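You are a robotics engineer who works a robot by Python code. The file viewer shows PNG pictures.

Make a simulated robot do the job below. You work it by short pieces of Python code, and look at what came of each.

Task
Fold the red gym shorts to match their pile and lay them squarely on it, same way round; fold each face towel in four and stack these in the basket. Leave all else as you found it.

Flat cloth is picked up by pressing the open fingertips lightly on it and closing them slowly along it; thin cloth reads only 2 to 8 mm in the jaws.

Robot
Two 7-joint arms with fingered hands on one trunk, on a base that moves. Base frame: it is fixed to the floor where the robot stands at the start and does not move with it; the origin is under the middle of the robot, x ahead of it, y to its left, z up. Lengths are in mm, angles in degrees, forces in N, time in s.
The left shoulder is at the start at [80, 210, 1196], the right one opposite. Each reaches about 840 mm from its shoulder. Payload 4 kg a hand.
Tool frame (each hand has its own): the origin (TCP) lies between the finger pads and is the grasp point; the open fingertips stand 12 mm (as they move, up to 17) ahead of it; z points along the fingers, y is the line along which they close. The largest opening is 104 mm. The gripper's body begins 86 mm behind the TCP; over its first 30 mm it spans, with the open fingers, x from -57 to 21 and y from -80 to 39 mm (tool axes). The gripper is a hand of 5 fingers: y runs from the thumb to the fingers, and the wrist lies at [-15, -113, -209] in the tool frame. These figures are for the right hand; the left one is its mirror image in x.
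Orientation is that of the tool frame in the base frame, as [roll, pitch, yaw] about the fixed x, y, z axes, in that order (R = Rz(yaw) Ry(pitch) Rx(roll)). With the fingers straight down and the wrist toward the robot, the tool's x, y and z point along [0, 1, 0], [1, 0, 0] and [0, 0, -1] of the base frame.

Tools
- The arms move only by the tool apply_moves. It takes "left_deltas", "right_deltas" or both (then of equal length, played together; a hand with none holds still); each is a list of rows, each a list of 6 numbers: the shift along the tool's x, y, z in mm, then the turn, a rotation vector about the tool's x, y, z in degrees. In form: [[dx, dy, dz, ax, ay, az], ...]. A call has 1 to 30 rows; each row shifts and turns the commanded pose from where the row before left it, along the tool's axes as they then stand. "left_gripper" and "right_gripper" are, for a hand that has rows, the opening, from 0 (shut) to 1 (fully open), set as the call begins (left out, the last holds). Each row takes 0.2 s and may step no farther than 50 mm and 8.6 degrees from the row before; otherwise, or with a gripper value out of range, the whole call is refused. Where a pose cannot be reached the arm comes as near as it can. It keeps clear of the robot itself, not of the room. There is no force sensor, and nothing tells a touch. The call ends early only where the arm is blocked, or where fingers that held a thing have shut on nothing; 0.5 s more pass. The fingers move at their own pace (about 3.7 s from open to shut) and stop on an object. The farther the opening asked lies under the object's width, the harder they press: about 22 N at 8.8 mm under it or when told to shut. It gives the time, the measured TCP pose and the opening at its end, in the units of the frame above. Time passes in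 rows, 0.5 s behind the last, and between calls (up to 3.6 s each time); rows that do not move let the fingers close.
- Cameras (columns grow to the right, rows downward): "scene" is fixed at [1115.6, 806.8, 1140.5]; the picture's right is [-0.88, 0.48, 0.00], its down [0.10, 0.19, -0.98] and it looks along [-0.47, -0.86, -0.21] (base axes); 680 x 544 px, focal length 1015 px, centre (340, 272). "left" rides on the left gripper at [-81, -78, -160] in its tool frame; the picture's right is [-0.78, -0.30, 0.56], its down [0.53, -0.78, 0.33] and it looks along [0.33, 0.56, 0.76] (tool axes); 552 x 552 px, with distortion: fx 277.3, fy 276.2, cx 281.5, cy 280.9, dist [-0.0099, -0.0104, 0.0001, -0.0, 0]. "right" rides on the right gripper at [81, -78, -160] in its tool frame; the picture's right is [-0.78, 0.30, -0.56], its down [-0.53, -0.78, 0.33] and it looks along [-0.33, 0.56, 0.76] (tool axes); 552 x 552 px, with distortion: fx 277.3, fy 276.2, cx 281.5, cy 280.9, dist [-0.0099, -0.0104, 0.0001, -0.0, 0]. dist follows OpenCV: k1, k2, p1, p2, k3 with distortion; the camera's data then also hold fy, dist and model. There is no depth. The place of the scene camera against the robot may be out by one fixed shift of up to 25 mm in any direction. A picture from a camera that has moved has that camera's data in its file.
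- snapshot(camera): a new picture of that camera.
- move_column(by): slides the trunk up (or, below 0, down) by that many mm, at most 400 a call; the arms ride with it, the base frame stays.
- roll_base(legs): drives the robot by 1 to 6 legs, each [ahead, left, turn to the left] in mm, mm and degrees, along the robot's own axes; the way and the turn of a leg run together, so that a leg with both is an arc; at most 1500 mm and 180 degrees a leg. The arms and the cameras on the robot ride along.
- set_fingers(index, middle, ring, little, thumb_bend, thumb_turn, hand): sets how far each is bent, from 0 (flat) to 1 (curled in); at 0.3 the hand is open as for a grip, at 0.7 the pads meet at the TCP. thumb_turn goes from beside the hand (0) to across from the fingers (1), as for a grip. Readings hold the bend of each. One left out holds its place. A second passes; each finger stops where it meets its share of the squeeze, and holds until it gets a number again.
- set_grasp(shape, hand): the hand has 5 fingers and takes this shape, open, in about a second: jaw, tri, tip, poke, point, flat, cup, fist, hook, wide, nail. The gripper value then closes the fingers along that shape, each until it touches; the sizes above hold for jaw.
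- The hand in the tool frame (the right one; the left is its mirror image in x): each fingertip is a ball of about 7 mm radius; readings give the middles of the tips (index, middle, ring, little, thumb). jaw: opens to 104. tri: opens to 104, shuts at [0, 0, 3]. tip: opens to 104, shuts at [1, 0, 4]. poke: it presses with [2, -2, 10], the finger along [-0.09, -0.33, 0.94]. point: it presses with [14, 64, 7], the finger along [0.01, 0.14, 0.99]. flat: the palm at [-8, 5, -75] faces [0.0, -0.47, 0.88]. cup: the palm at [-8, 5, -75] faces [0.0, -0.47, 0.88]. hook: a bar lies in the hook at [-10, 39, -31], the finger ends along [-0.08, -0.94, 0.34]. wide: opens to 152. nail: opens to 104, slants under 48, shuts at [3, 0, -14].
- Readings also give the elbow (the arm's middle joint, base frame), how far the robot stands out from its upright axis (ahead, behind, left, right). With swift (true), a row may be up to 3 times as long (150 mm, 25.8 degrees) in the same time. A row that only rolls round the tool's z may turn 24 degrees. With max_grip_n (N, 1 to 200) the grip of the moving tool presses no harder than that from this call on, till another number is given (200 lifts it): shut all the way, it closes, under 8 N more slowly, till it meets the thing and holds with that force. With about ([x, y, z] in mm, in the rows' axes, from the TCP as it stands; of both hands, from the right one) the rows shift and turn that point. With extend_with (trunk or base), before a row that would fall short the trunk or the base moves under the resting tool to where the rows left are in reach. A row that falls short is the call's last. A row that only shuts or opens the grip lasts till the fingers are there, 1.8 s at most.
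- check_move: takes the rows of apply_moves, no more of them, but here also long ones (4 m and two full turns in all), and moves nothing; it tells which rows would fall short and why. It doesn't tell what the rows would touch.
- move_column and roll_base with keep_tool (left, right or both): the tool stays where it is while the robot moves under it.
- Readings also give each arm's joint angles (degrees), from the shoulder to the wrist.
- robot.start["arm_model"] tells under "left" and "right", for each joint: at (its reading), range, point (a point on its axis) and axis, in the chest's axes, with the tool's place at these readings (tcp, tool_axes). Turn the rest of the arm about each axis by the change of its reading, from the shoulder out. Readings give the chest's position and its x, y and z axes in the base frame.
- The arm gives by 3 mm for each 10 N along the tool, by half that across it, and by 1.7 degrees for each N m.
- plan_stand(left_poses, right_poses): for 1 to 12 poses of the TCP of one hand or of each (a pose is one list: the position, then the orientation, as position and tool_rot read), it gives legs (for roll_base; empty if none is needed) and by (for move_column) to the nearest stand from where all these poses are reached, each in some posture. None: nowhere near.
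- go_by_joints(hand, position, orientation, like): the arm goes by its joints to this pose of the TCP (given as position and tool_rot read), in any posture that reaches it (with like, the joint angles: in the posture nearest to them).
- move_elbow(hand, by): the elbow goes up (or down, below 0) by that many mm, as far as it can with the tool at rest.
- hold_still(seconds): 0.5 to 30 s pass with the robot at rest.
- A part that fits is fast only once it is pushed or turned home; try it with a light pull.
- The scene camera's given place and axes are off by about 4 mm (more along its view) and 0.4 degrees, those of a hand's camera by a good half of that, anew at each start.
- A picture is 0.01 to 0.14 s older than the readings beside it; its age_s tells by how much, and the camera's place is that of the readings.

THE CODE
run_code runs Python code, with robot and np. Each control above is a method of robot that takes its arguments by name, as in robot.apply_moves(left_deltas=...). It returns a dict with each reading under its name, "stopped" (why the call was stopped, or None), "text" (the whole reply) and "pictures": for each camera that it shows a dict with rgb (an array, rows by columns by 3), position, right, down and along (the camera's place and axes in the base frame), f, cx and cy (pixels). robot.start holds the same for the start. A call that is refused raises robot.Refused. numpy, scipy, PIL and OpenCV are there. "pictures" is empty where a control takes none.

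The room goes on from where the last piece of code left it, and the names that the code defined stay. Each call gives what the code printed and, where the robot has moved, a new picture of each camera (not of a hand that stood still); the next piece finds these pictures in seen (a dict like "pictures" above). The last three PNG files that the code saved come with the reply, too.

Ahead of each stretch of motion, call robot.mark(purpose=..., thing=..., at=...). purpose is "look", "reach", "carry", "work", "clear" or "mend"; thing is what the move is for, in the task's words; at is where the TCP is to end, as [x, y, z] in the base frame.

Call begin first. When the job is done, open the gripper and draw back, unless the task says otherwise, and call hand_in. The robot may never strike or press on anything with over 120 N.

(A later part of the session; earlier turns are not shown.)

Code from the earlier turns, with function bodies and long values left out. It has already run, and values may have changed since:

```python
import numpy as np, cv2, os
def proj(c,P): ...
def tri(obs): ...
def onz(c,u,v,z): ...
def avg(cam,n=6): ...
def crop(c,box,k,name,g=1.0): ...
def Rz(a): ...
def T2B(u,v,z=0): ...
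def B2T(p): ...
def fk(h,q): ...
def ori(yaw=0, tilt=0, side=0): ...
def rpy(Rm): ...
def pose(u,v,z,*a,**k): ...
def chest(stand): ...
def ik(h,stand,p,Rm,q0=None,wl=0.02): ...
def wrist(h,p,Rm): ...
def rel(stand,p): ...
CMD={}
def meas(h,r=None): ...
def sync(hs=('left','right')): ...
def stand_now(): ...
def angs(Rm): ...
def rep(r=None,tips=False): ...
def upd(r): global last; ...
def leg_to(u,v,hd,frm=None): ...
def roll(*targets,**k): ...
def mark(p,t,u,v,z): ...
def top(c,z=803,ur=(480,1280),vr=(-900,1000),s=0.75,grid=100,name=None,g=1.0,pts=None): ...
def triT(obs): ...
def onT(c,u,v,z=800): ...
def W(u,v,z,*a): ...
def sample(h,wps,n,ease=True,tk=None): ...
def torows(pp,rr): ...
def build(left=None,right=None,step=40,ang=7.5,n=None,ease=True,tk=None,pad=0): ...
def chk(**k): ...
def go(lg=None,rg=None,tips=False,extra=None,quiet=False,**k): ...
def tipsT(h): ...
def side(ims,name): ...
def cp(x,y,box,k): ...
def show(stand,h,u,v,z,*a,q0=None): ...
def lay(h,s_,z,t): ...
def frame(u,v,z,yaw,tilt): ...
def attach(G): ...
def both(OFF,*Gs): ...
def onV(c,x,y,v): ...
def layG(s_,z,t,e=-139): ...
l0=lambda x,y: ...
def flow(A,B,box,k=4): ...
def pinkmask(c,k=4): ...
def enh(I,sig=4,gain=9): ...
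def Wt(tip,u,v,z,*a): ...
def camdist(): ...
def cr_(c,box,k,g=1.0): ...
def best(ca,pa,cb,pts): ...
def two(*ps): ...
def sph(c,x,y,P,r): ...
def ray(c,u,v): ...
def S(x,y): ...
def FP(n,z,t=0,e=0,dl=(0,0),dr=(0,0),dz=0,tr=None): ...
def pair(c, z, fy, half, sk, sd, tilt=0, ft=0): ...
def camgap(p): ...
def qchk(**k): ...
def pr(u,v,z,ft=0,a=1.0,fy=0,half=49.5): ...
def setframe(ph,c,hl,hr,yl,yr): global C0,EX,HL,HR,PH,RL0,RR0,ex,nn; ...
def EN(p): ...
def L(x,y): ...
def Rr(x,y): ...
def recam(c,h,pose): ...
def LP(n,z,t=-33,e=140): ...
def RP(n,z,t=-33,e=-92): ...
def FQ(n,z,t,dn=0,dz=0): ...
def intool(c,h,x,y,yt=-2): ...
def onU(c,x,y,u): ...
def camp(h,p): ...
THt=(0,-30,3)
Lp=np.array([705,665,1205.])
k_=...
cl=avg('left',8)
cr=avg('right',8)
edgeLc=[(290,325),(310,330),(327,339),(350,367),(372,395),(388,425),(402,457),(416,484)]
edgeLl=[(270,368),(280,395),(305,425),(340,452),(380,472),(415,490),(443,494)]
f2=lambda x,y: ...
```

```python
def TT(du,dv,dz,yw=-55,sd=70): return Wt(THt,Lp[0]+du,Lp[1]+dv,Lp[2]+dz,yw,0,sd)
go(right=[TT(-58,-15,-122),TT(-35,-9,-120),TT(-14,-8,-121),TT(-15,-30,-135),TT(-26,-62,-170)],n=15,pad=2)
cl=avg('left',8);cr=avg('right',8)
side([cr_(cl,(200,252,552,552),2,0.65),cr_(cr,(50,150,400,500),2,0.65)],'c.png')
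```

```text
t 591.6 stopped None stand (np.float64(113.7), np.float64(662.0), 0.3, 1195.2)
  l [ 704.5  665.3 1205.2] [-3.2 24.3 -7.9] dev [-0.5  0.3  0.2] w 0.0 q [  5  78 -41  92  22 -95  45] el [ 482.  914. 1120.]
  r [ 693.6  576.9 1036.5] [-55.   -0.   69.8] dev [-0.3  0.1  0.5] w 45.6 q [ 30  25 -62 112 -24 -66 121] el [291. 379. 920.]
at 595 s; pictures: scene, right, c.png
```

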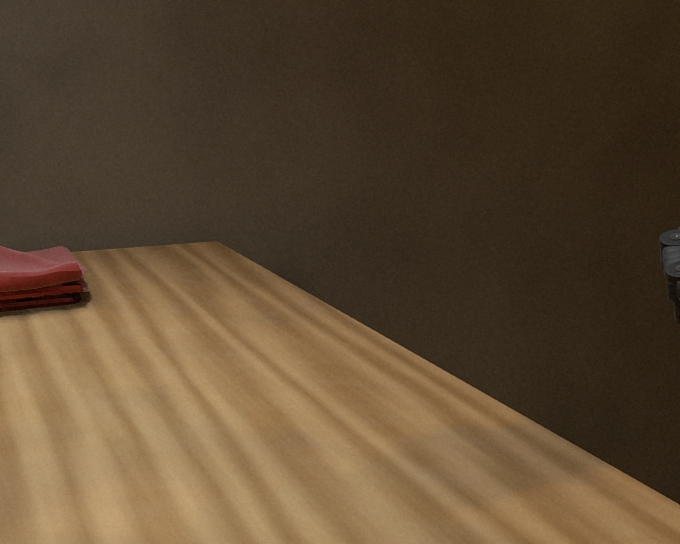

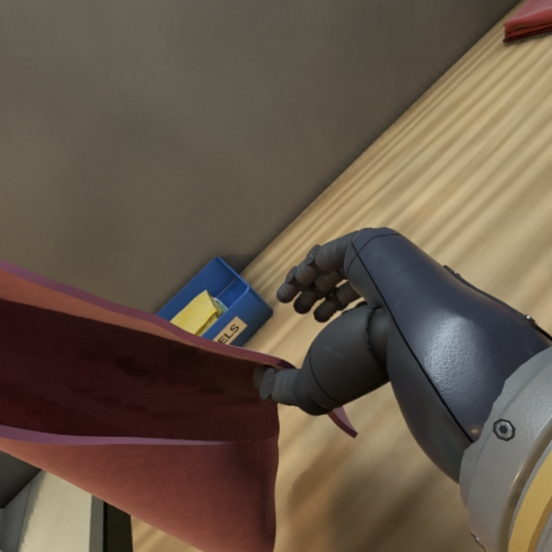

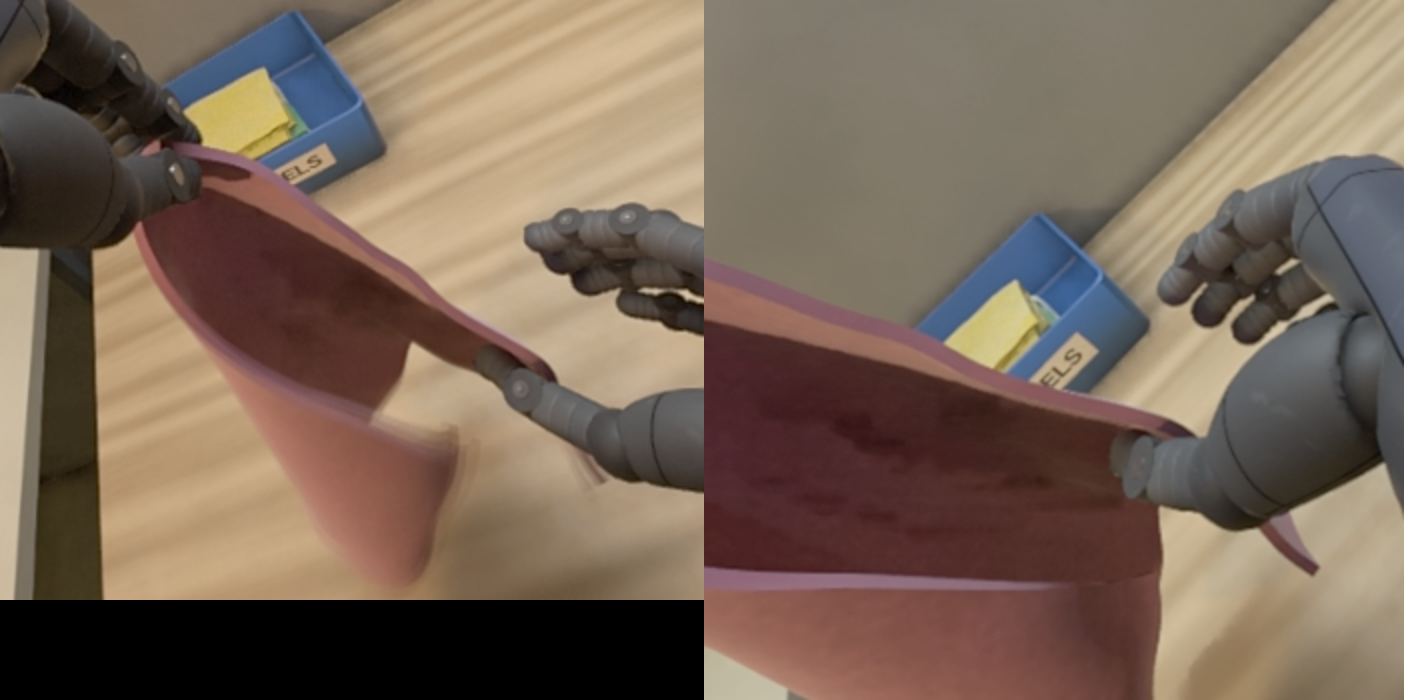

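```python
cl=avg('left',8);cr=avg('right',8)
side([cr_(cl,(400,380,552,532),5,0.6),cr_(cr,(230,320,382,472),5,0.6)],'c.png')
```

```text
at 595 s; pictures: c.png
```

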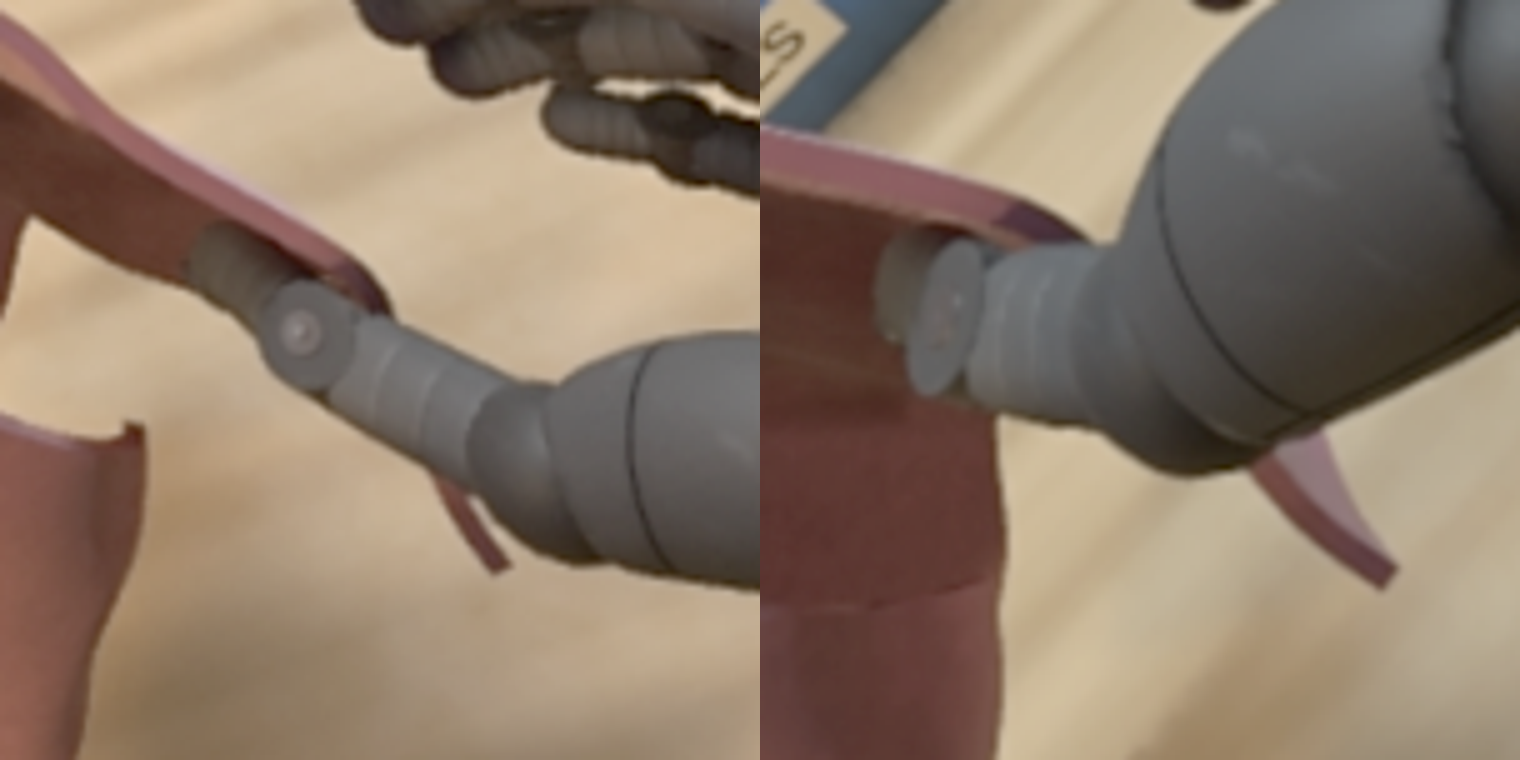

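```python
fl=lambda x,y:cp(x,y,(400,380),5);fr=lambda x,y:cp(x-760,y,(230,320),5)
p,e_=triT([(cl,*fl(502,571)),(cr,*fr(1391,579))]);print('tip',p,(p-Lp).round(),e_,np.linalg.norm(p-Lp))
p,e_=triT([(cl,*fl(345,272)),(cr,*fr(1010,212))]);print('edge at shadow',p,(p-Lp).round(),e_,np.linalg.norm(p-Lp))
p,e_=best(cl,fl(450,495),cr,[fr(1255,462),fr(1310,520),fr(1391,579)]);print('edge low',(p-Lp).round(),e_)
print([(t_-Lp).round() for t_ in tipsT('right')])
```

```text
tip [642.8 590.7 960.1] [ -62.  -74. -245.] [1.3, 1.3] 263.37300545044474
edge at shadow [ 668.3  589.1 1039. ] [ -37.  -76. -166.] [1.8, 1.8] 186.18190030182848
edge low [ -50.  -73. -242.] 0.0
[array([  12., -110., -164.]), array([   7., -114., -180.]), array([  -2., -119., -195.]), array([ -14., -130., -204.]), array([ -27.,  -62., -170.])]
at 595 s; pictures: none, as the robot has not moved
```

```python
THt=(0,-22.5,3)
pa=[TT(-31,-64,-205,-60,71),TT(-40,-65,-233,-67,73)]
rr=qchk(right=pa);print(rr['text'][:100])
if 'every row' in rr['text']:
    go(right=pa,rg=0.3,n=8,pad=4)
    cl=avg('left',6);cr=avg('right',6)
    side([cr_(cl,(400,380,552,532),5,0.6),cr_(cr,(210,270,362,422),5,0.6)],'c.png')
    print([(t_-Lp).round() for t_ in tipsT('right')])
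```

```text
every row is in reach
right fingertips at the last pose, as now bent (base frame): [[733.0, 491.0, 9
t 597.9 stopped None stand (np.float64(113.7), np.float64(662.0), 0.3, 1195.3)
  l [ 704.4  664.8 1205.5] [-3.2 24.3 -7.9] dev [-0.6 -0.2  0.5] w 0.0 q [  5  78 -41  92  22 -95  45] el [ 482.  914. 1120.]
  r [670.9 578.1 973.1] [-67.1  -0.   72.8] dev [-0.3 -0.1  0.2] w 29.4 q [ 26  12 -65 105 -53 -66 140] el [236. 415. 900.]
[array([ -21., -106., -228.]), array([ -24., -107., -244.]), array([ -33., -113., -259.]), array([ -46., -119., -269.]), array([ -40.,  -65., -232.])]
at 598 s; pictures: scene, right, c.png
```

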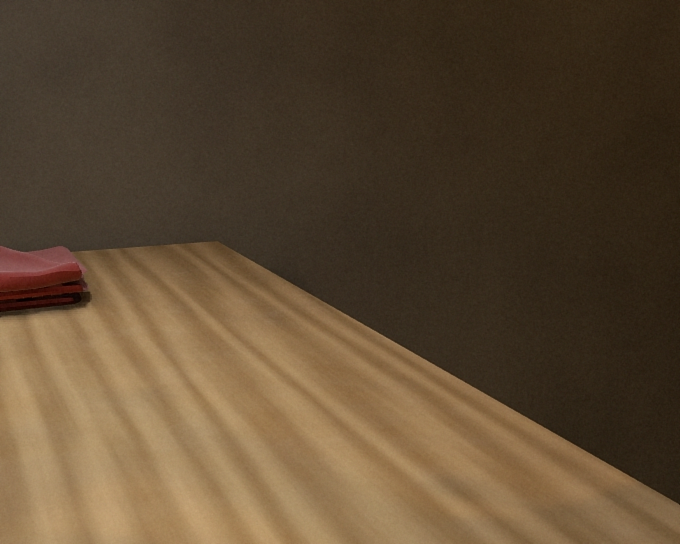

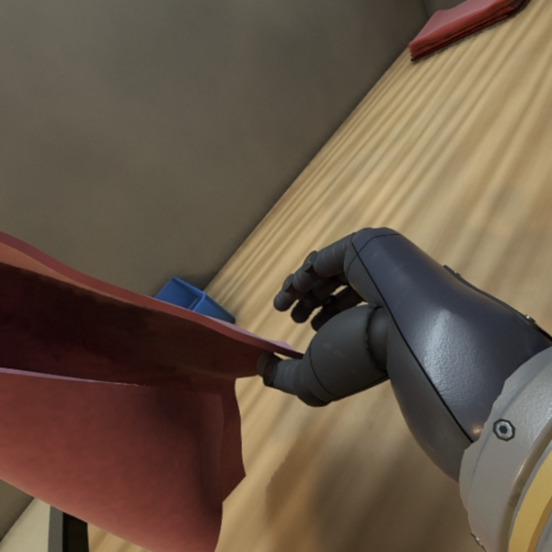

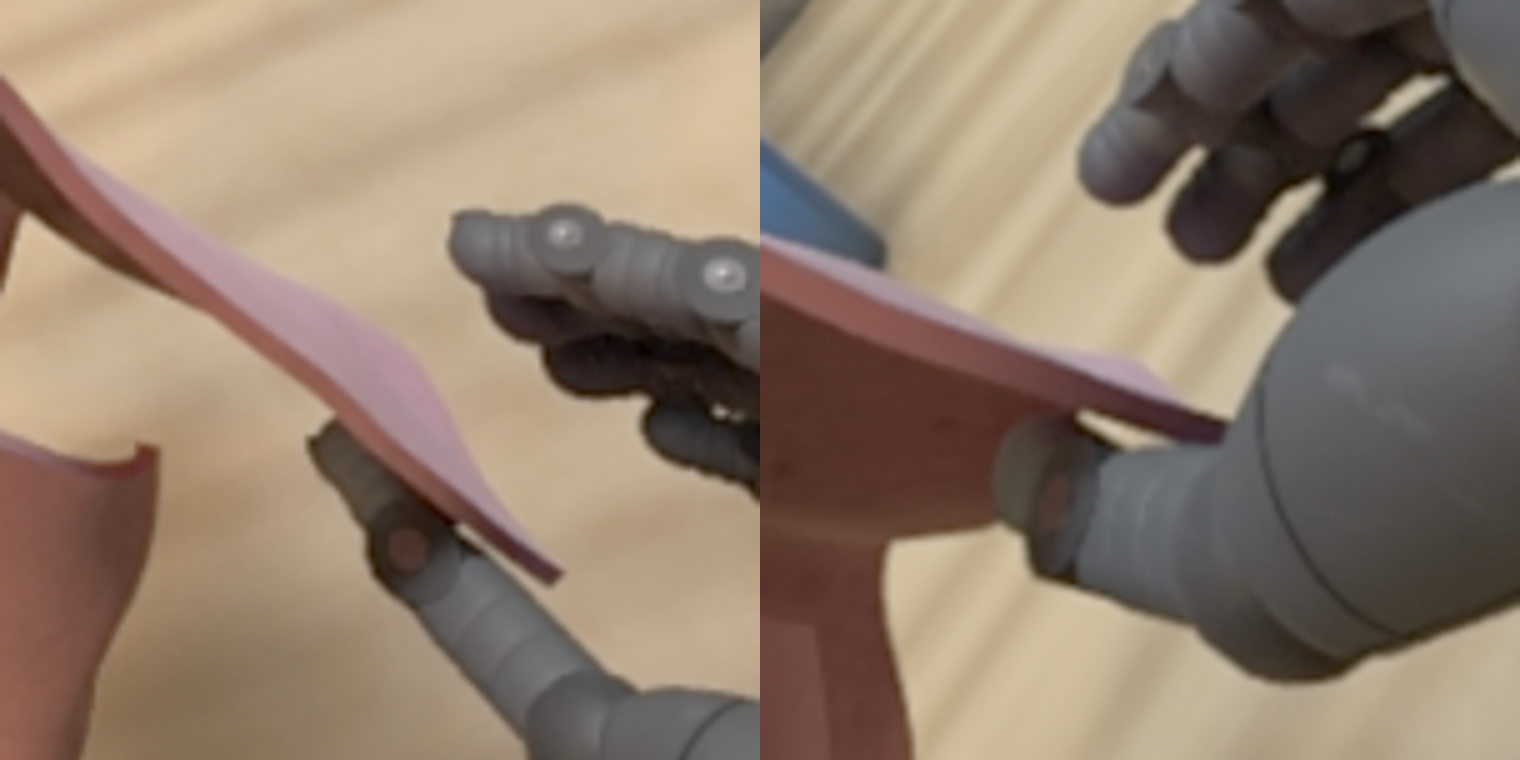

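```python
fr=lambda x,y:cp(x-760,y,(210,270),5)
print(sph(cl,*fl(553,578),T2B(*Lp),263))
p,e_=best(cl,fl(553,578),cr,[fr(1150,410),fr(1225,433),fr(1320,462)]);print((p-Lp).round(),e_,np.linalg.norm(p-Lp))
pm_,Rm=meas('right');print('tip in tool',(Rm.T@(T2B(*p)-pm_)).round(1))
q_=sph(cl,*fl(553,578),T2B(*Lp),263)[0][1];print((q_-Lp).round(),(Rm.T@(T2B(*q_)-pm_)).round(1))
for yt in (-14,-11,-8): print(yt,'edge',[intool(cr,'right',*fr(x,y),yt) for x,y in [(900,335),(1080,392),(1225,433)]],'low',[intool(cr,'right',*fr(x,y),yt) for x,y in [(995,522),(1080,412)]])
```

```text
([array([ 542.6,  621.6, 1407.2]), array([637.4, 584.6, 963.9])], 132)
[ -73.  -78. -218.] 0.0 242.45158279541096
tip in tool [  4.2 -22.7 -34.9]
[ -68.  -80. -241.] [-17.2 -19.  -24.3]
-14 edge [array([ 22. , -14. ,   6.3]), array([  1.3, -14. ,  -7.2]), array([-13.8, -14. , -18.9])] low [array([-26.3, -14. ,  60.5]), array([ -2.7, -14. ,  -1.4])]
-11 edge [array([ 19.3, -11. ,  14.1]), array([ -2.4, -11. ,  -0. ]), array([-18.2, -11. , -12.3])] low [array([-31.3, -11. ,  70.9]), array([ -6.6, -11. ,   6.1])]
-8 edge [array([16.6, -8. , 21.9]), array([-6.1, -8. ,  7.1]), array([-22.7,  -8. ,  -5.7])] low [array([-36.3,  -8. ,  81.3]), array([-10.5,  -8. ,  13.5])]
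at 598 s; pictures: none, as the robot has not moved
```

```python
p0_,R0_=CMD['right']
go(right=[(p0_+R0_@np.array([-2,-12,-5.]),R0_)],rg=0,n=5,pad=2,ease=False,tips=True)
cl=avg('left',6);cr=avg('right',6)
side([cr_(cl,(400,380,552,532),5,0.6),cr_(cr,(210,270,362,422),5,0.6)],'c.png')
```

```text
t 600.1 stopped None stand (np.float64(113.7), np.float64(662.0), 0.3, 1195.3)
  l [ 704.3  664.8 1205.5] [-3.2 24.3 -7.9] dev [-0.7 -0.2  0.5] w 0.0 q [  5  78 -41  92  22 -95  45] el [ 482.  914. 1120.]
    tips [[-5.3, 7.1, 4.4], [12.4, 6.6, 4.8], [26.3, 0.3, 1.1], [43.2, 2.0, -11.9], [0.3, -4.6, 3.8]] [0.67, 0.69, 0.72, 0.72, 0.7, 1.0]
  r [661.4 587.1 972.7] [-67.1  -0.   72.8] dev [-0.1  0.   0.3] w 0.0 q [ 24  11 -65 106 -55 -68 141] el [232. 418. 899.]
    tips [[7.4, 4.0, 4.4], [-10.7, 3.5, 3.8], [-27.6, 0.2, 0.2], [-42.7, 2.3, -12.0], [0.1, -10.6, 4.2]] [0.69, 0.71, 0.72, 0.72, 0.7, 1.0]
at 601 s; pictures: scene, right, c.png
```

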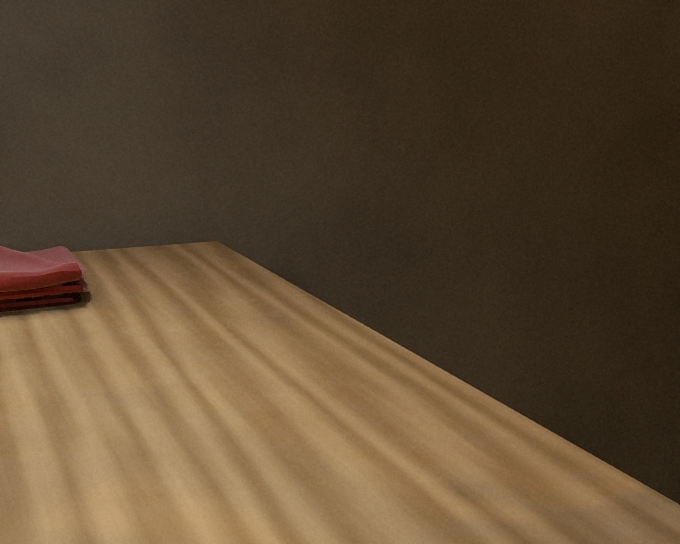

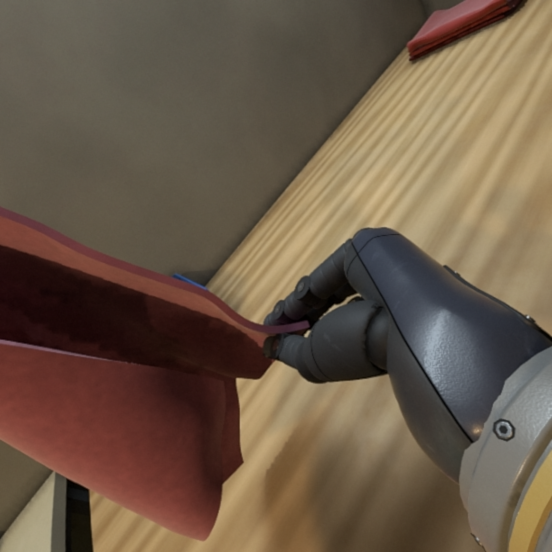

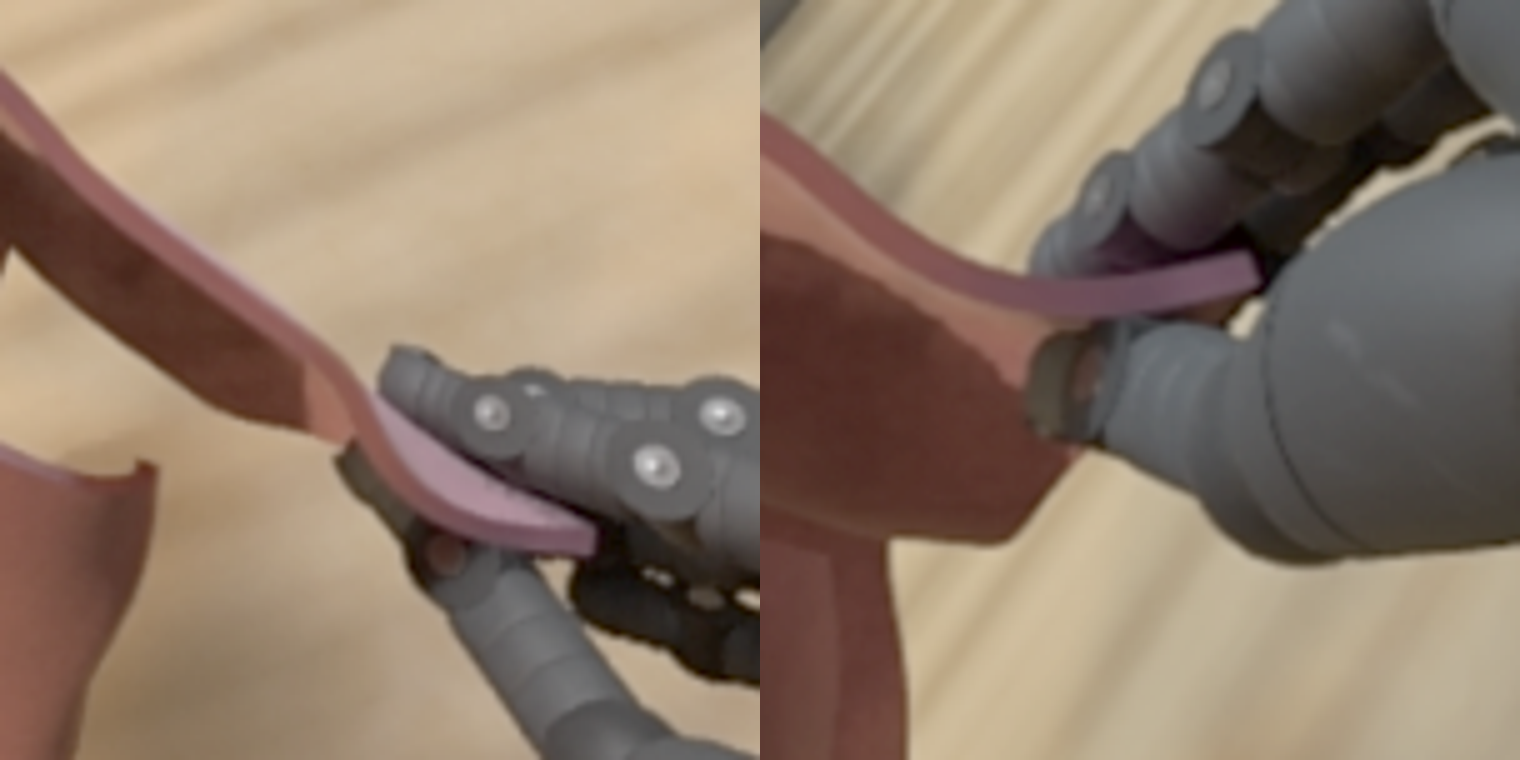

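```python
p,e_=triT([(cl,*fl(595,540)),(cr,*fr(1255,268))]);pm_,Rm=meas('right');print('tip in tool',(Rm.T@(T2B(*p)-pm_)).round(1),e_,'tip to left TCP',np.linalg.norm(p-Lp),'TCPs',np.linalg.norm(CMD['left'][0]-CMD['right'][0]))
VC=660;HH=122
def NP(u,z,t=0,sl=-40,sr=10,du=0,dz=0,h=None,dv=0):
    h=h or HH
    return (W(u,VC+dv+h,z,0,t,sl),W(u+du,VC+dv-h,z+dz,0,t,sr))
mid=(W(660,735,1185,-2,24,-24),W(630,555,1035,-35,10,45))
ps=[mid,NP(570,1120,22)]
a=sample('left',[p[0] for p in ps],10);b=sample('right',[p[1] for p in ps],10)
print([ (np.linalg.norm(a[0][i]-b[0][i]).round(),camgap(((a[0][i],a[1][i]),(b[0][i],b[1][i])))) for i in range(11)])
psL=[NP(485,1085,22),NP(480,1025,18),NP(560,985,5),NP(660,935,-10),NP(740,915,-10),NP(700,915,10),NP(640,880,30),NP(600,832,40)]
for n_ in range(len(psL)+1):
    rr=qchk(**two(*ps,*psL[:n_]));print(n_,rr['text'][:200].split('\n')[0])
```

```text
tip in tool [ -5.5   2.2 -26.9] [1.4, 1.4] tip to left TCP 255.97140465294166 TCPs 249.0915247075676
[(np.float64(249.0), np.float64(237.0)), (np.float64(247.0), np.float64(228.0)), (np.float64(245.0), np.float64(219.0)), (np.float64(242.0), np.float64(212.0)), (np.float64(241.0), np.float64(212.0)), (np.float64(238.0), np.float64(214.0)), (np.float64(236.0), np.float64(215.0)), (np.float64(237.0), np.float64(219.0)), (np.float64(239.0), np.float64(224.0)), (np.float64(242.0), np.float64(229.0)), (np.float64(244.0), np.float64(233.0))]
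0 every row is in reach
1 left hand would fall short: row 18 (row 18: the arm would meet the robot's body; short by 8.0 mm and 0.0 degrees; the last pose is in reach with the trunk moved by 50.0 mm; with extend_with the robot 
2 left hand would fall short: row 15, 16 (row 15: the arm would meet the robot's body; short by 7.0 mm and 0.0 degrees; another posture of the arm reaches the last pose; with extend_with the robot looks
3 left hand would fall short: row 17 (row 17: the arm would meet the robot's body; short by 11.0 mm and 0.0 degrees; another posture of the arm reaches the last pose; with extend_with the robot looks fo
Traceback (most recent call last):
  File "code231", line 12, in <module>
    rr=qchk(**two(*ps,*psL[:n_]));print(n_,rr['text'][:200].split('\n')[0])
  File "code139", line 14, in qchk
    with contextlib.redirect_stdout(io.StringIO()): return chk(**k)
                                                           ~~~^^^^^
  File "code12", line 29, in chk
    rows,_=build(**k);r=robot.check_move(**{h+'_deltas':x for h,x in rows.items()});print(len(list(rows.values())[0]),'rows:',r['text']);return r
                        ~~~~~~~~~~~~~~~~^^^^^^^^^^^^^^^^^^^^^^^^^^^^^^^^^^^^^^^^^^^
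Refused: the rows must be a list of 1 to 30 entries
at 601 s; pictures: scene
```

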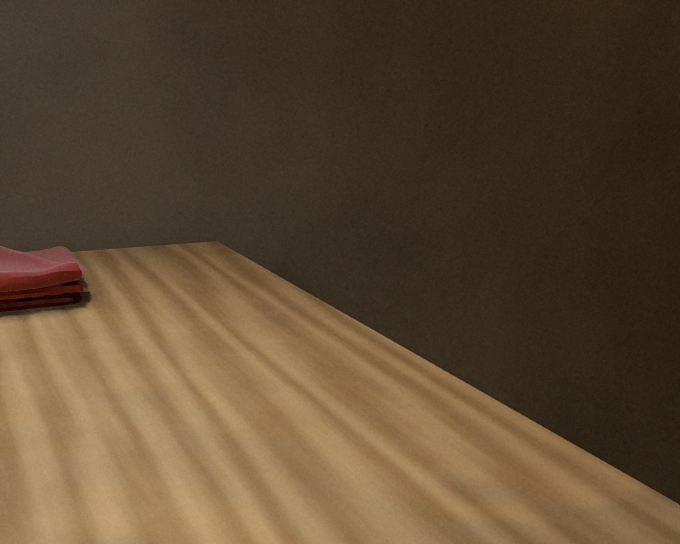

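```python
mark('work','pink face towel',570,782,1120)
go(**two(*ps),n=14,pad=4,tips=True)
cl=avg('left',6);cr=avg('right',6)
side([cr_(cl,(150,200,552,552),2,0.65),cr_(cr,(0,200,402,552),2,0.65)],'c.png')
```

```text
t 605.1 stopped None stand (np.float64(113.7), np.float64(662.0), 0.3, 1194.2)
  l [ 569.4  782.4 1120.8] [ -0.2  21.9 -39.9] dev [-0.6  0.4  0.8] w 0.0 q [ 34  34 -22 129  50 -89  33] el [315. 966. 935.]
    tips [[-5.3, 7.1, 4.4], [12.4, 6.6, 4.8], [26.3, 0.3, 1.1], [43.2, 2.0, -11.9], [0.3, -4.6, 3.8]] [0.67, 0.7, 0.72, 0.72, 0.7, 1.0]
  r [ 569.4  537.8 1120. ] [-0.2 21.9 10. ] dev [-0.6 -0.2  0. ] w 0.0 q [  38   63  -49  132   35 -104   54] el [ 393.  282. 1047.]
    tips [[7.2, 4.5, 4.5], [-10.4, 2.1, 3.9], [-27.6, 0.2, 0.2], [-42.7, 2.3, -12.0], [1.2, -8.8, 4.0]] [0.68, 0.71, 0.72, 0.72, 0.7, 1.0]
at 607 s; pictures: scene, right, left, c.png
```

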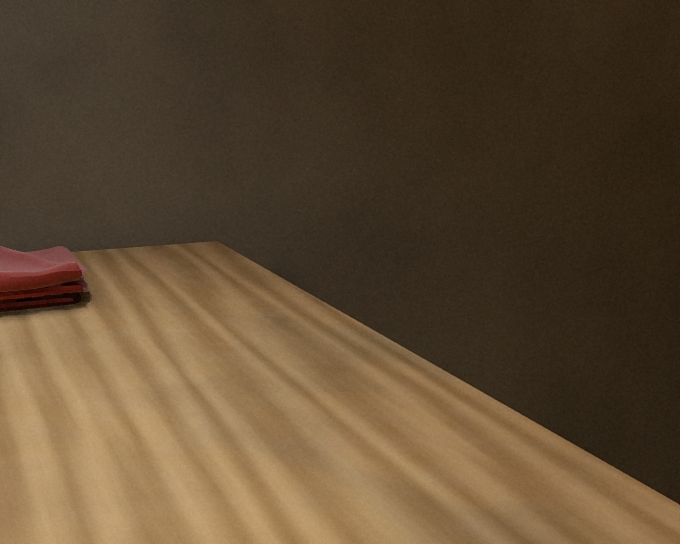

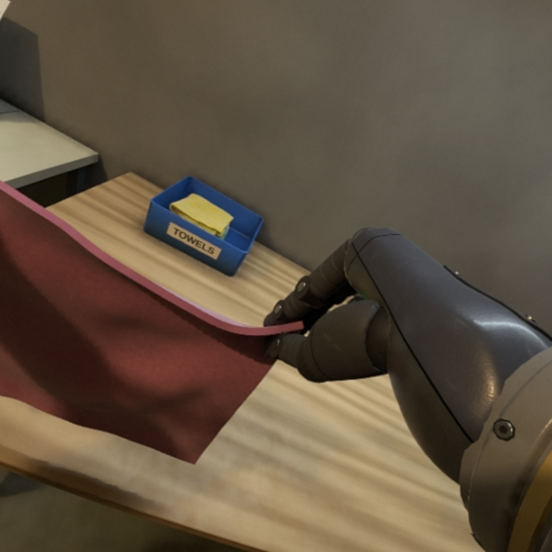

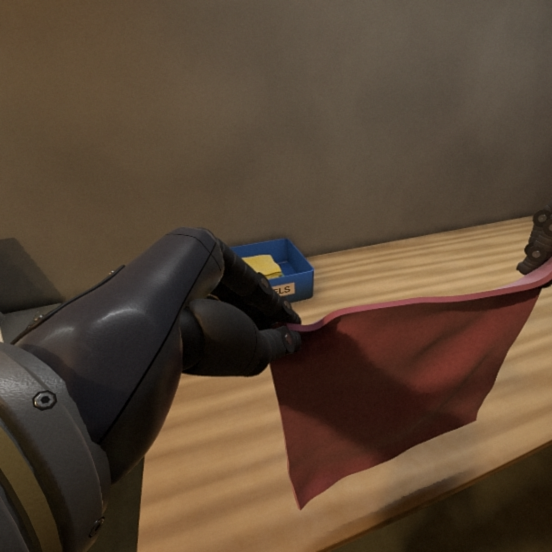

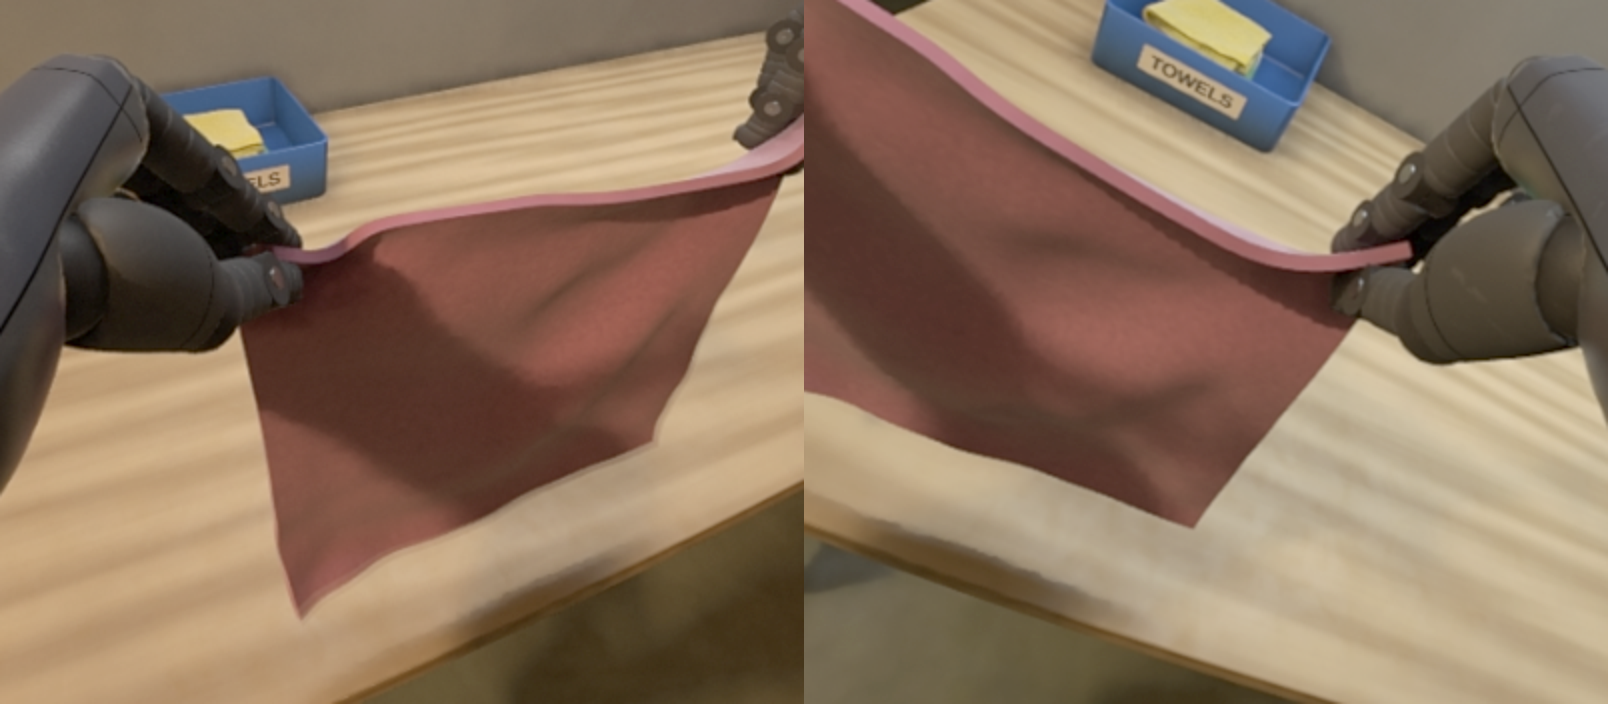

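```python
print('right bottom',triT([(cl,476,420),(cr,194,463)]))
print('left bottom',sph(cl,301,509,CMD['left'][0],262))
print('hem mid',best(cl,(420,300),cr,[(0,187),(70,228),(130,275),(200,312)]))
roll((35,662,0))
psL=[NP(488,1060,18),NP(492,1022,14),NP(560,995,6),NP(650,970,0),NP(722,950,0)]
psM=[NP(712,925,10),NP(680,915,20),NP(625,882,32),NP(585,835,40)]
rr=qchk(**two(*psL));print(rr['text'][:200].split('\n')[0])
rr=qchk(**two(*psL,*psM));print(rr['text'][:900])
```

```text
right bottom (array([564.2, 512.4, 871.4]), [1.6, 1.6])
left bottom ([array([ 410.7,  831.1, 1322.2]), array([550.2, 780. , 858.8])], 97)
hem mid (array([ 568.1,  671.1, 1119. ]), 0.0)
t 608.8 stopped None stand (np.float64(36.8), np.float64(662.4), -0.3, 1194.2)
  l [ 493.3  779.6 1120.6] [ -0.7  21.8 -39.9] dev [0. 0. 0.] w 0.0 q [ 34  34 -22 129  50 -89  33] el [240. 965. 935.]
  r [ 491.8  535.2 1120.1] [-0.6 21.9 10.1] dev [0. 0. 0.] w 0.0 q [  38   63  -49  132   34 -104   54] el [ 315.  280. 1047.]
every row is in reach
every row is in reach
left fingertips at the last pose, as now bent (base frame): [[657.0, 721.0, 840.0], [664.0, 733.0, 831.0], [664.0, 748.0, 822.0], [668.0, 768.0, 823.0], [649.0, 726.0, 830.0]]
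right fingertips at the last pose, as now bent (base frame): [[635.0, 492.0, 835.0], [634.0, 475.0, 832.0], [630.0, 457.0, 831.0], [624.0, 441.0, 840.0], [625.0, 487.0, 826.0]]
at 610 s; pictures: scene, right, left
```

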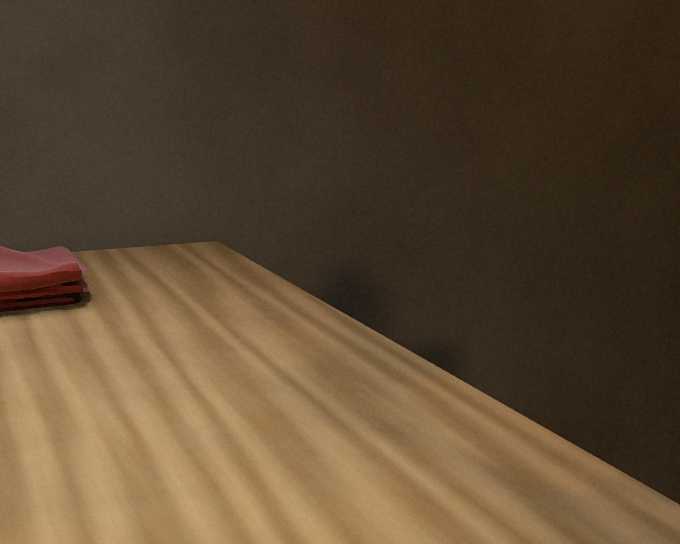

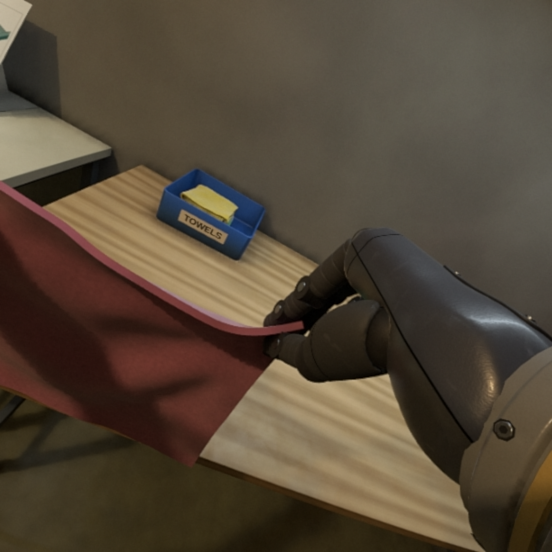

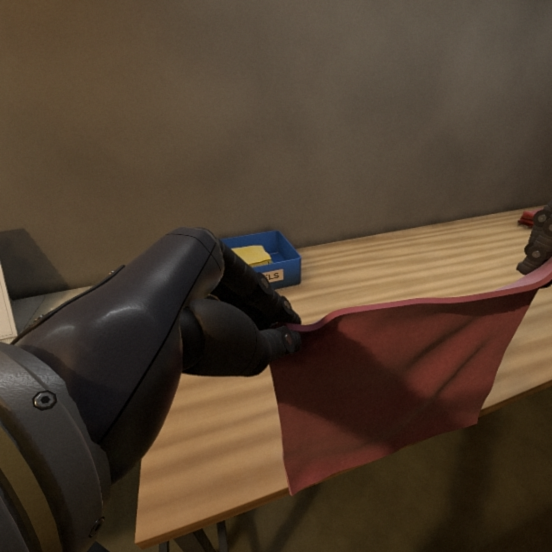

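```python
psL=[NP(489,1060,18,dz=-12,sr=7,sl=-42),NP(492,1024,14,dz=-14,sr=7,sl=-42),NP(560,998,6,dz=-13,du=-4,sr=7,sl=-42),NP(650,972,0,dz=-11,du=-8,sr=7,sl=-42),NP(728,950,0,dz=-10,du=-10,sr=7,sl=-42)]
mark('work','pink face towel',585,782,835)
go(**two(*psL),n=17,pad=1)
cl=avg('left',6);cr=avg('right',6)
side([top(cl,804,(480,850),(460,860),2.2,50),top(cr,804,(480,850),(460,860),2.2,50)],'c.png')
```

```text
t 615.1 stopped None stand (np.float64(36.9), np.float64(662.3), -0.3, 1194.5)
  l [728.  783.  950.7] [  0.4   0.1 -41.9] dev [0.  1.  0.7] w 0.0 q [ 18  52 -23  58  53 -64  14] el [328. 951. 994.]
  r [718.3 537.8 941. ] [-0.2  0.2  6.9] dev [ 0.3 -0.2  1. ] w 0.0 q [ 21  65 -56  64  38 -70  33] el [ 360.  343. 1056.]
at 615 s; pictures: scene, right, left, c.png
```

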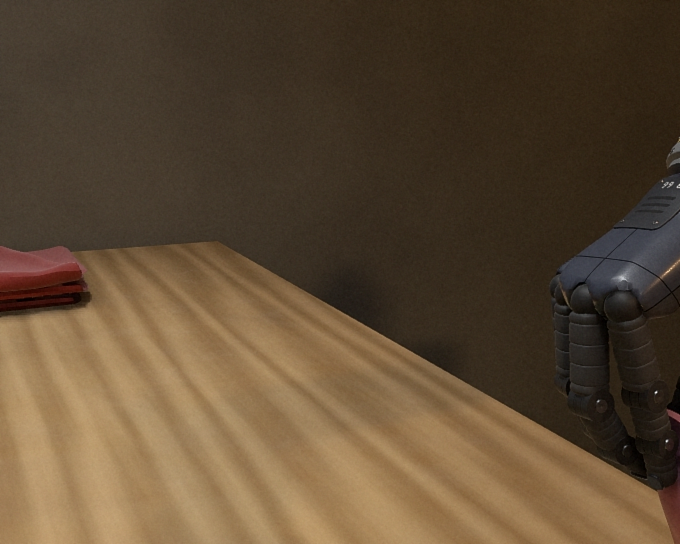

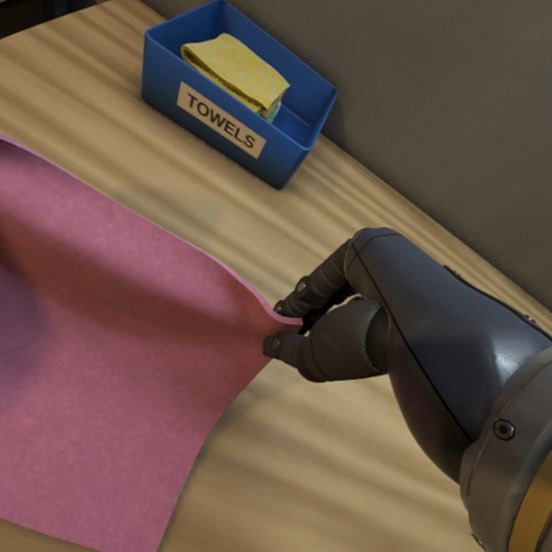

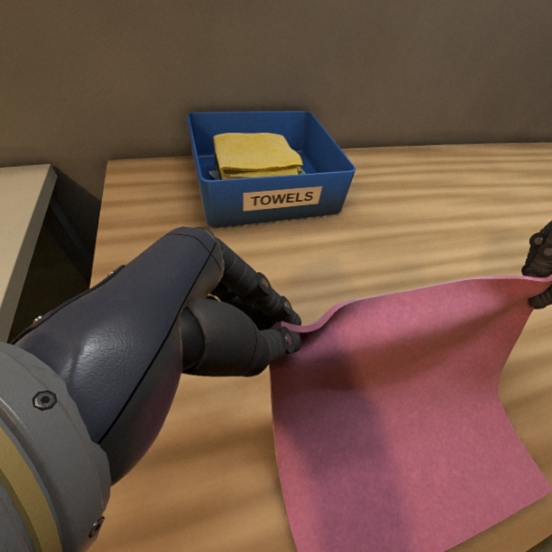

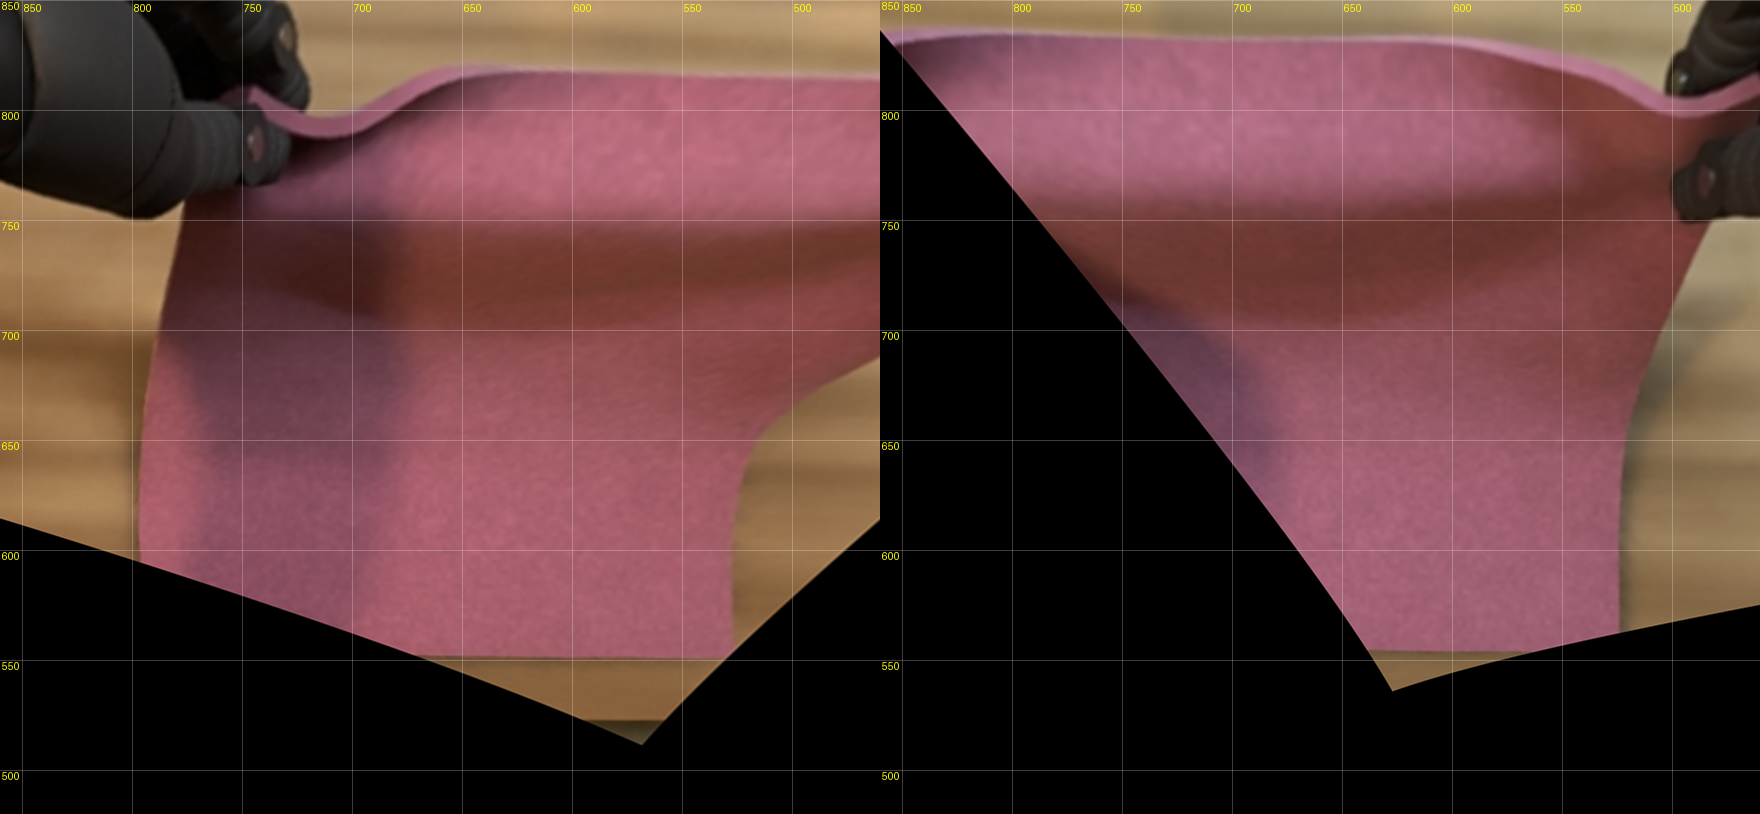

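```python
kw=dict(sr=7,sl=-42,dv=1)
psM=[NP(718,921,8,dz=-13,du=-3,**kw),NP(675,919,20,dz=-14,du=2,**kw),NP(616,892,31,dz=-11,du=9,**kw),NP(582,855,38,dz=-7,du=13,**kw),NP(571,834,40,dz=-5,du=14,**kw)]
rr=qchk(**two(*psM));print(rr['text'][:40])
if 'every row' in rr['text']:
    go(**two(*psM),n=15,pad=1)
    cl=avg('left',6);cr=avg('right',6)
    side([top(cl,808,(480,850),(460,860),2.2,50),top(cr,808,(480,850),(460,860),2.2,50)],'c.png')
```

```text
every row is in reach
left fingertips at
t 618.8 stopped None stand (np.float64(36.9), np.float64(662.3), -0.3, 1194.7)
  l [570.9 783.5 834.1] [  0.3  40.1 -41.7] dev [-0.1  0.5  0.1] w 0.0 q [ 31  -1 -18  83  92 -45 -67] el [ 96. 868. 895.]
  r [585.1 539.1 829.2] [ 0.  40.1  7.1] dev [0.1 0.1 0.2] w 0.0 q [ 103   12 -124   95  -44  -18   60] el [ 84. 389. 903.]
at 619 s; pictures: scene, right, left, c.png
```

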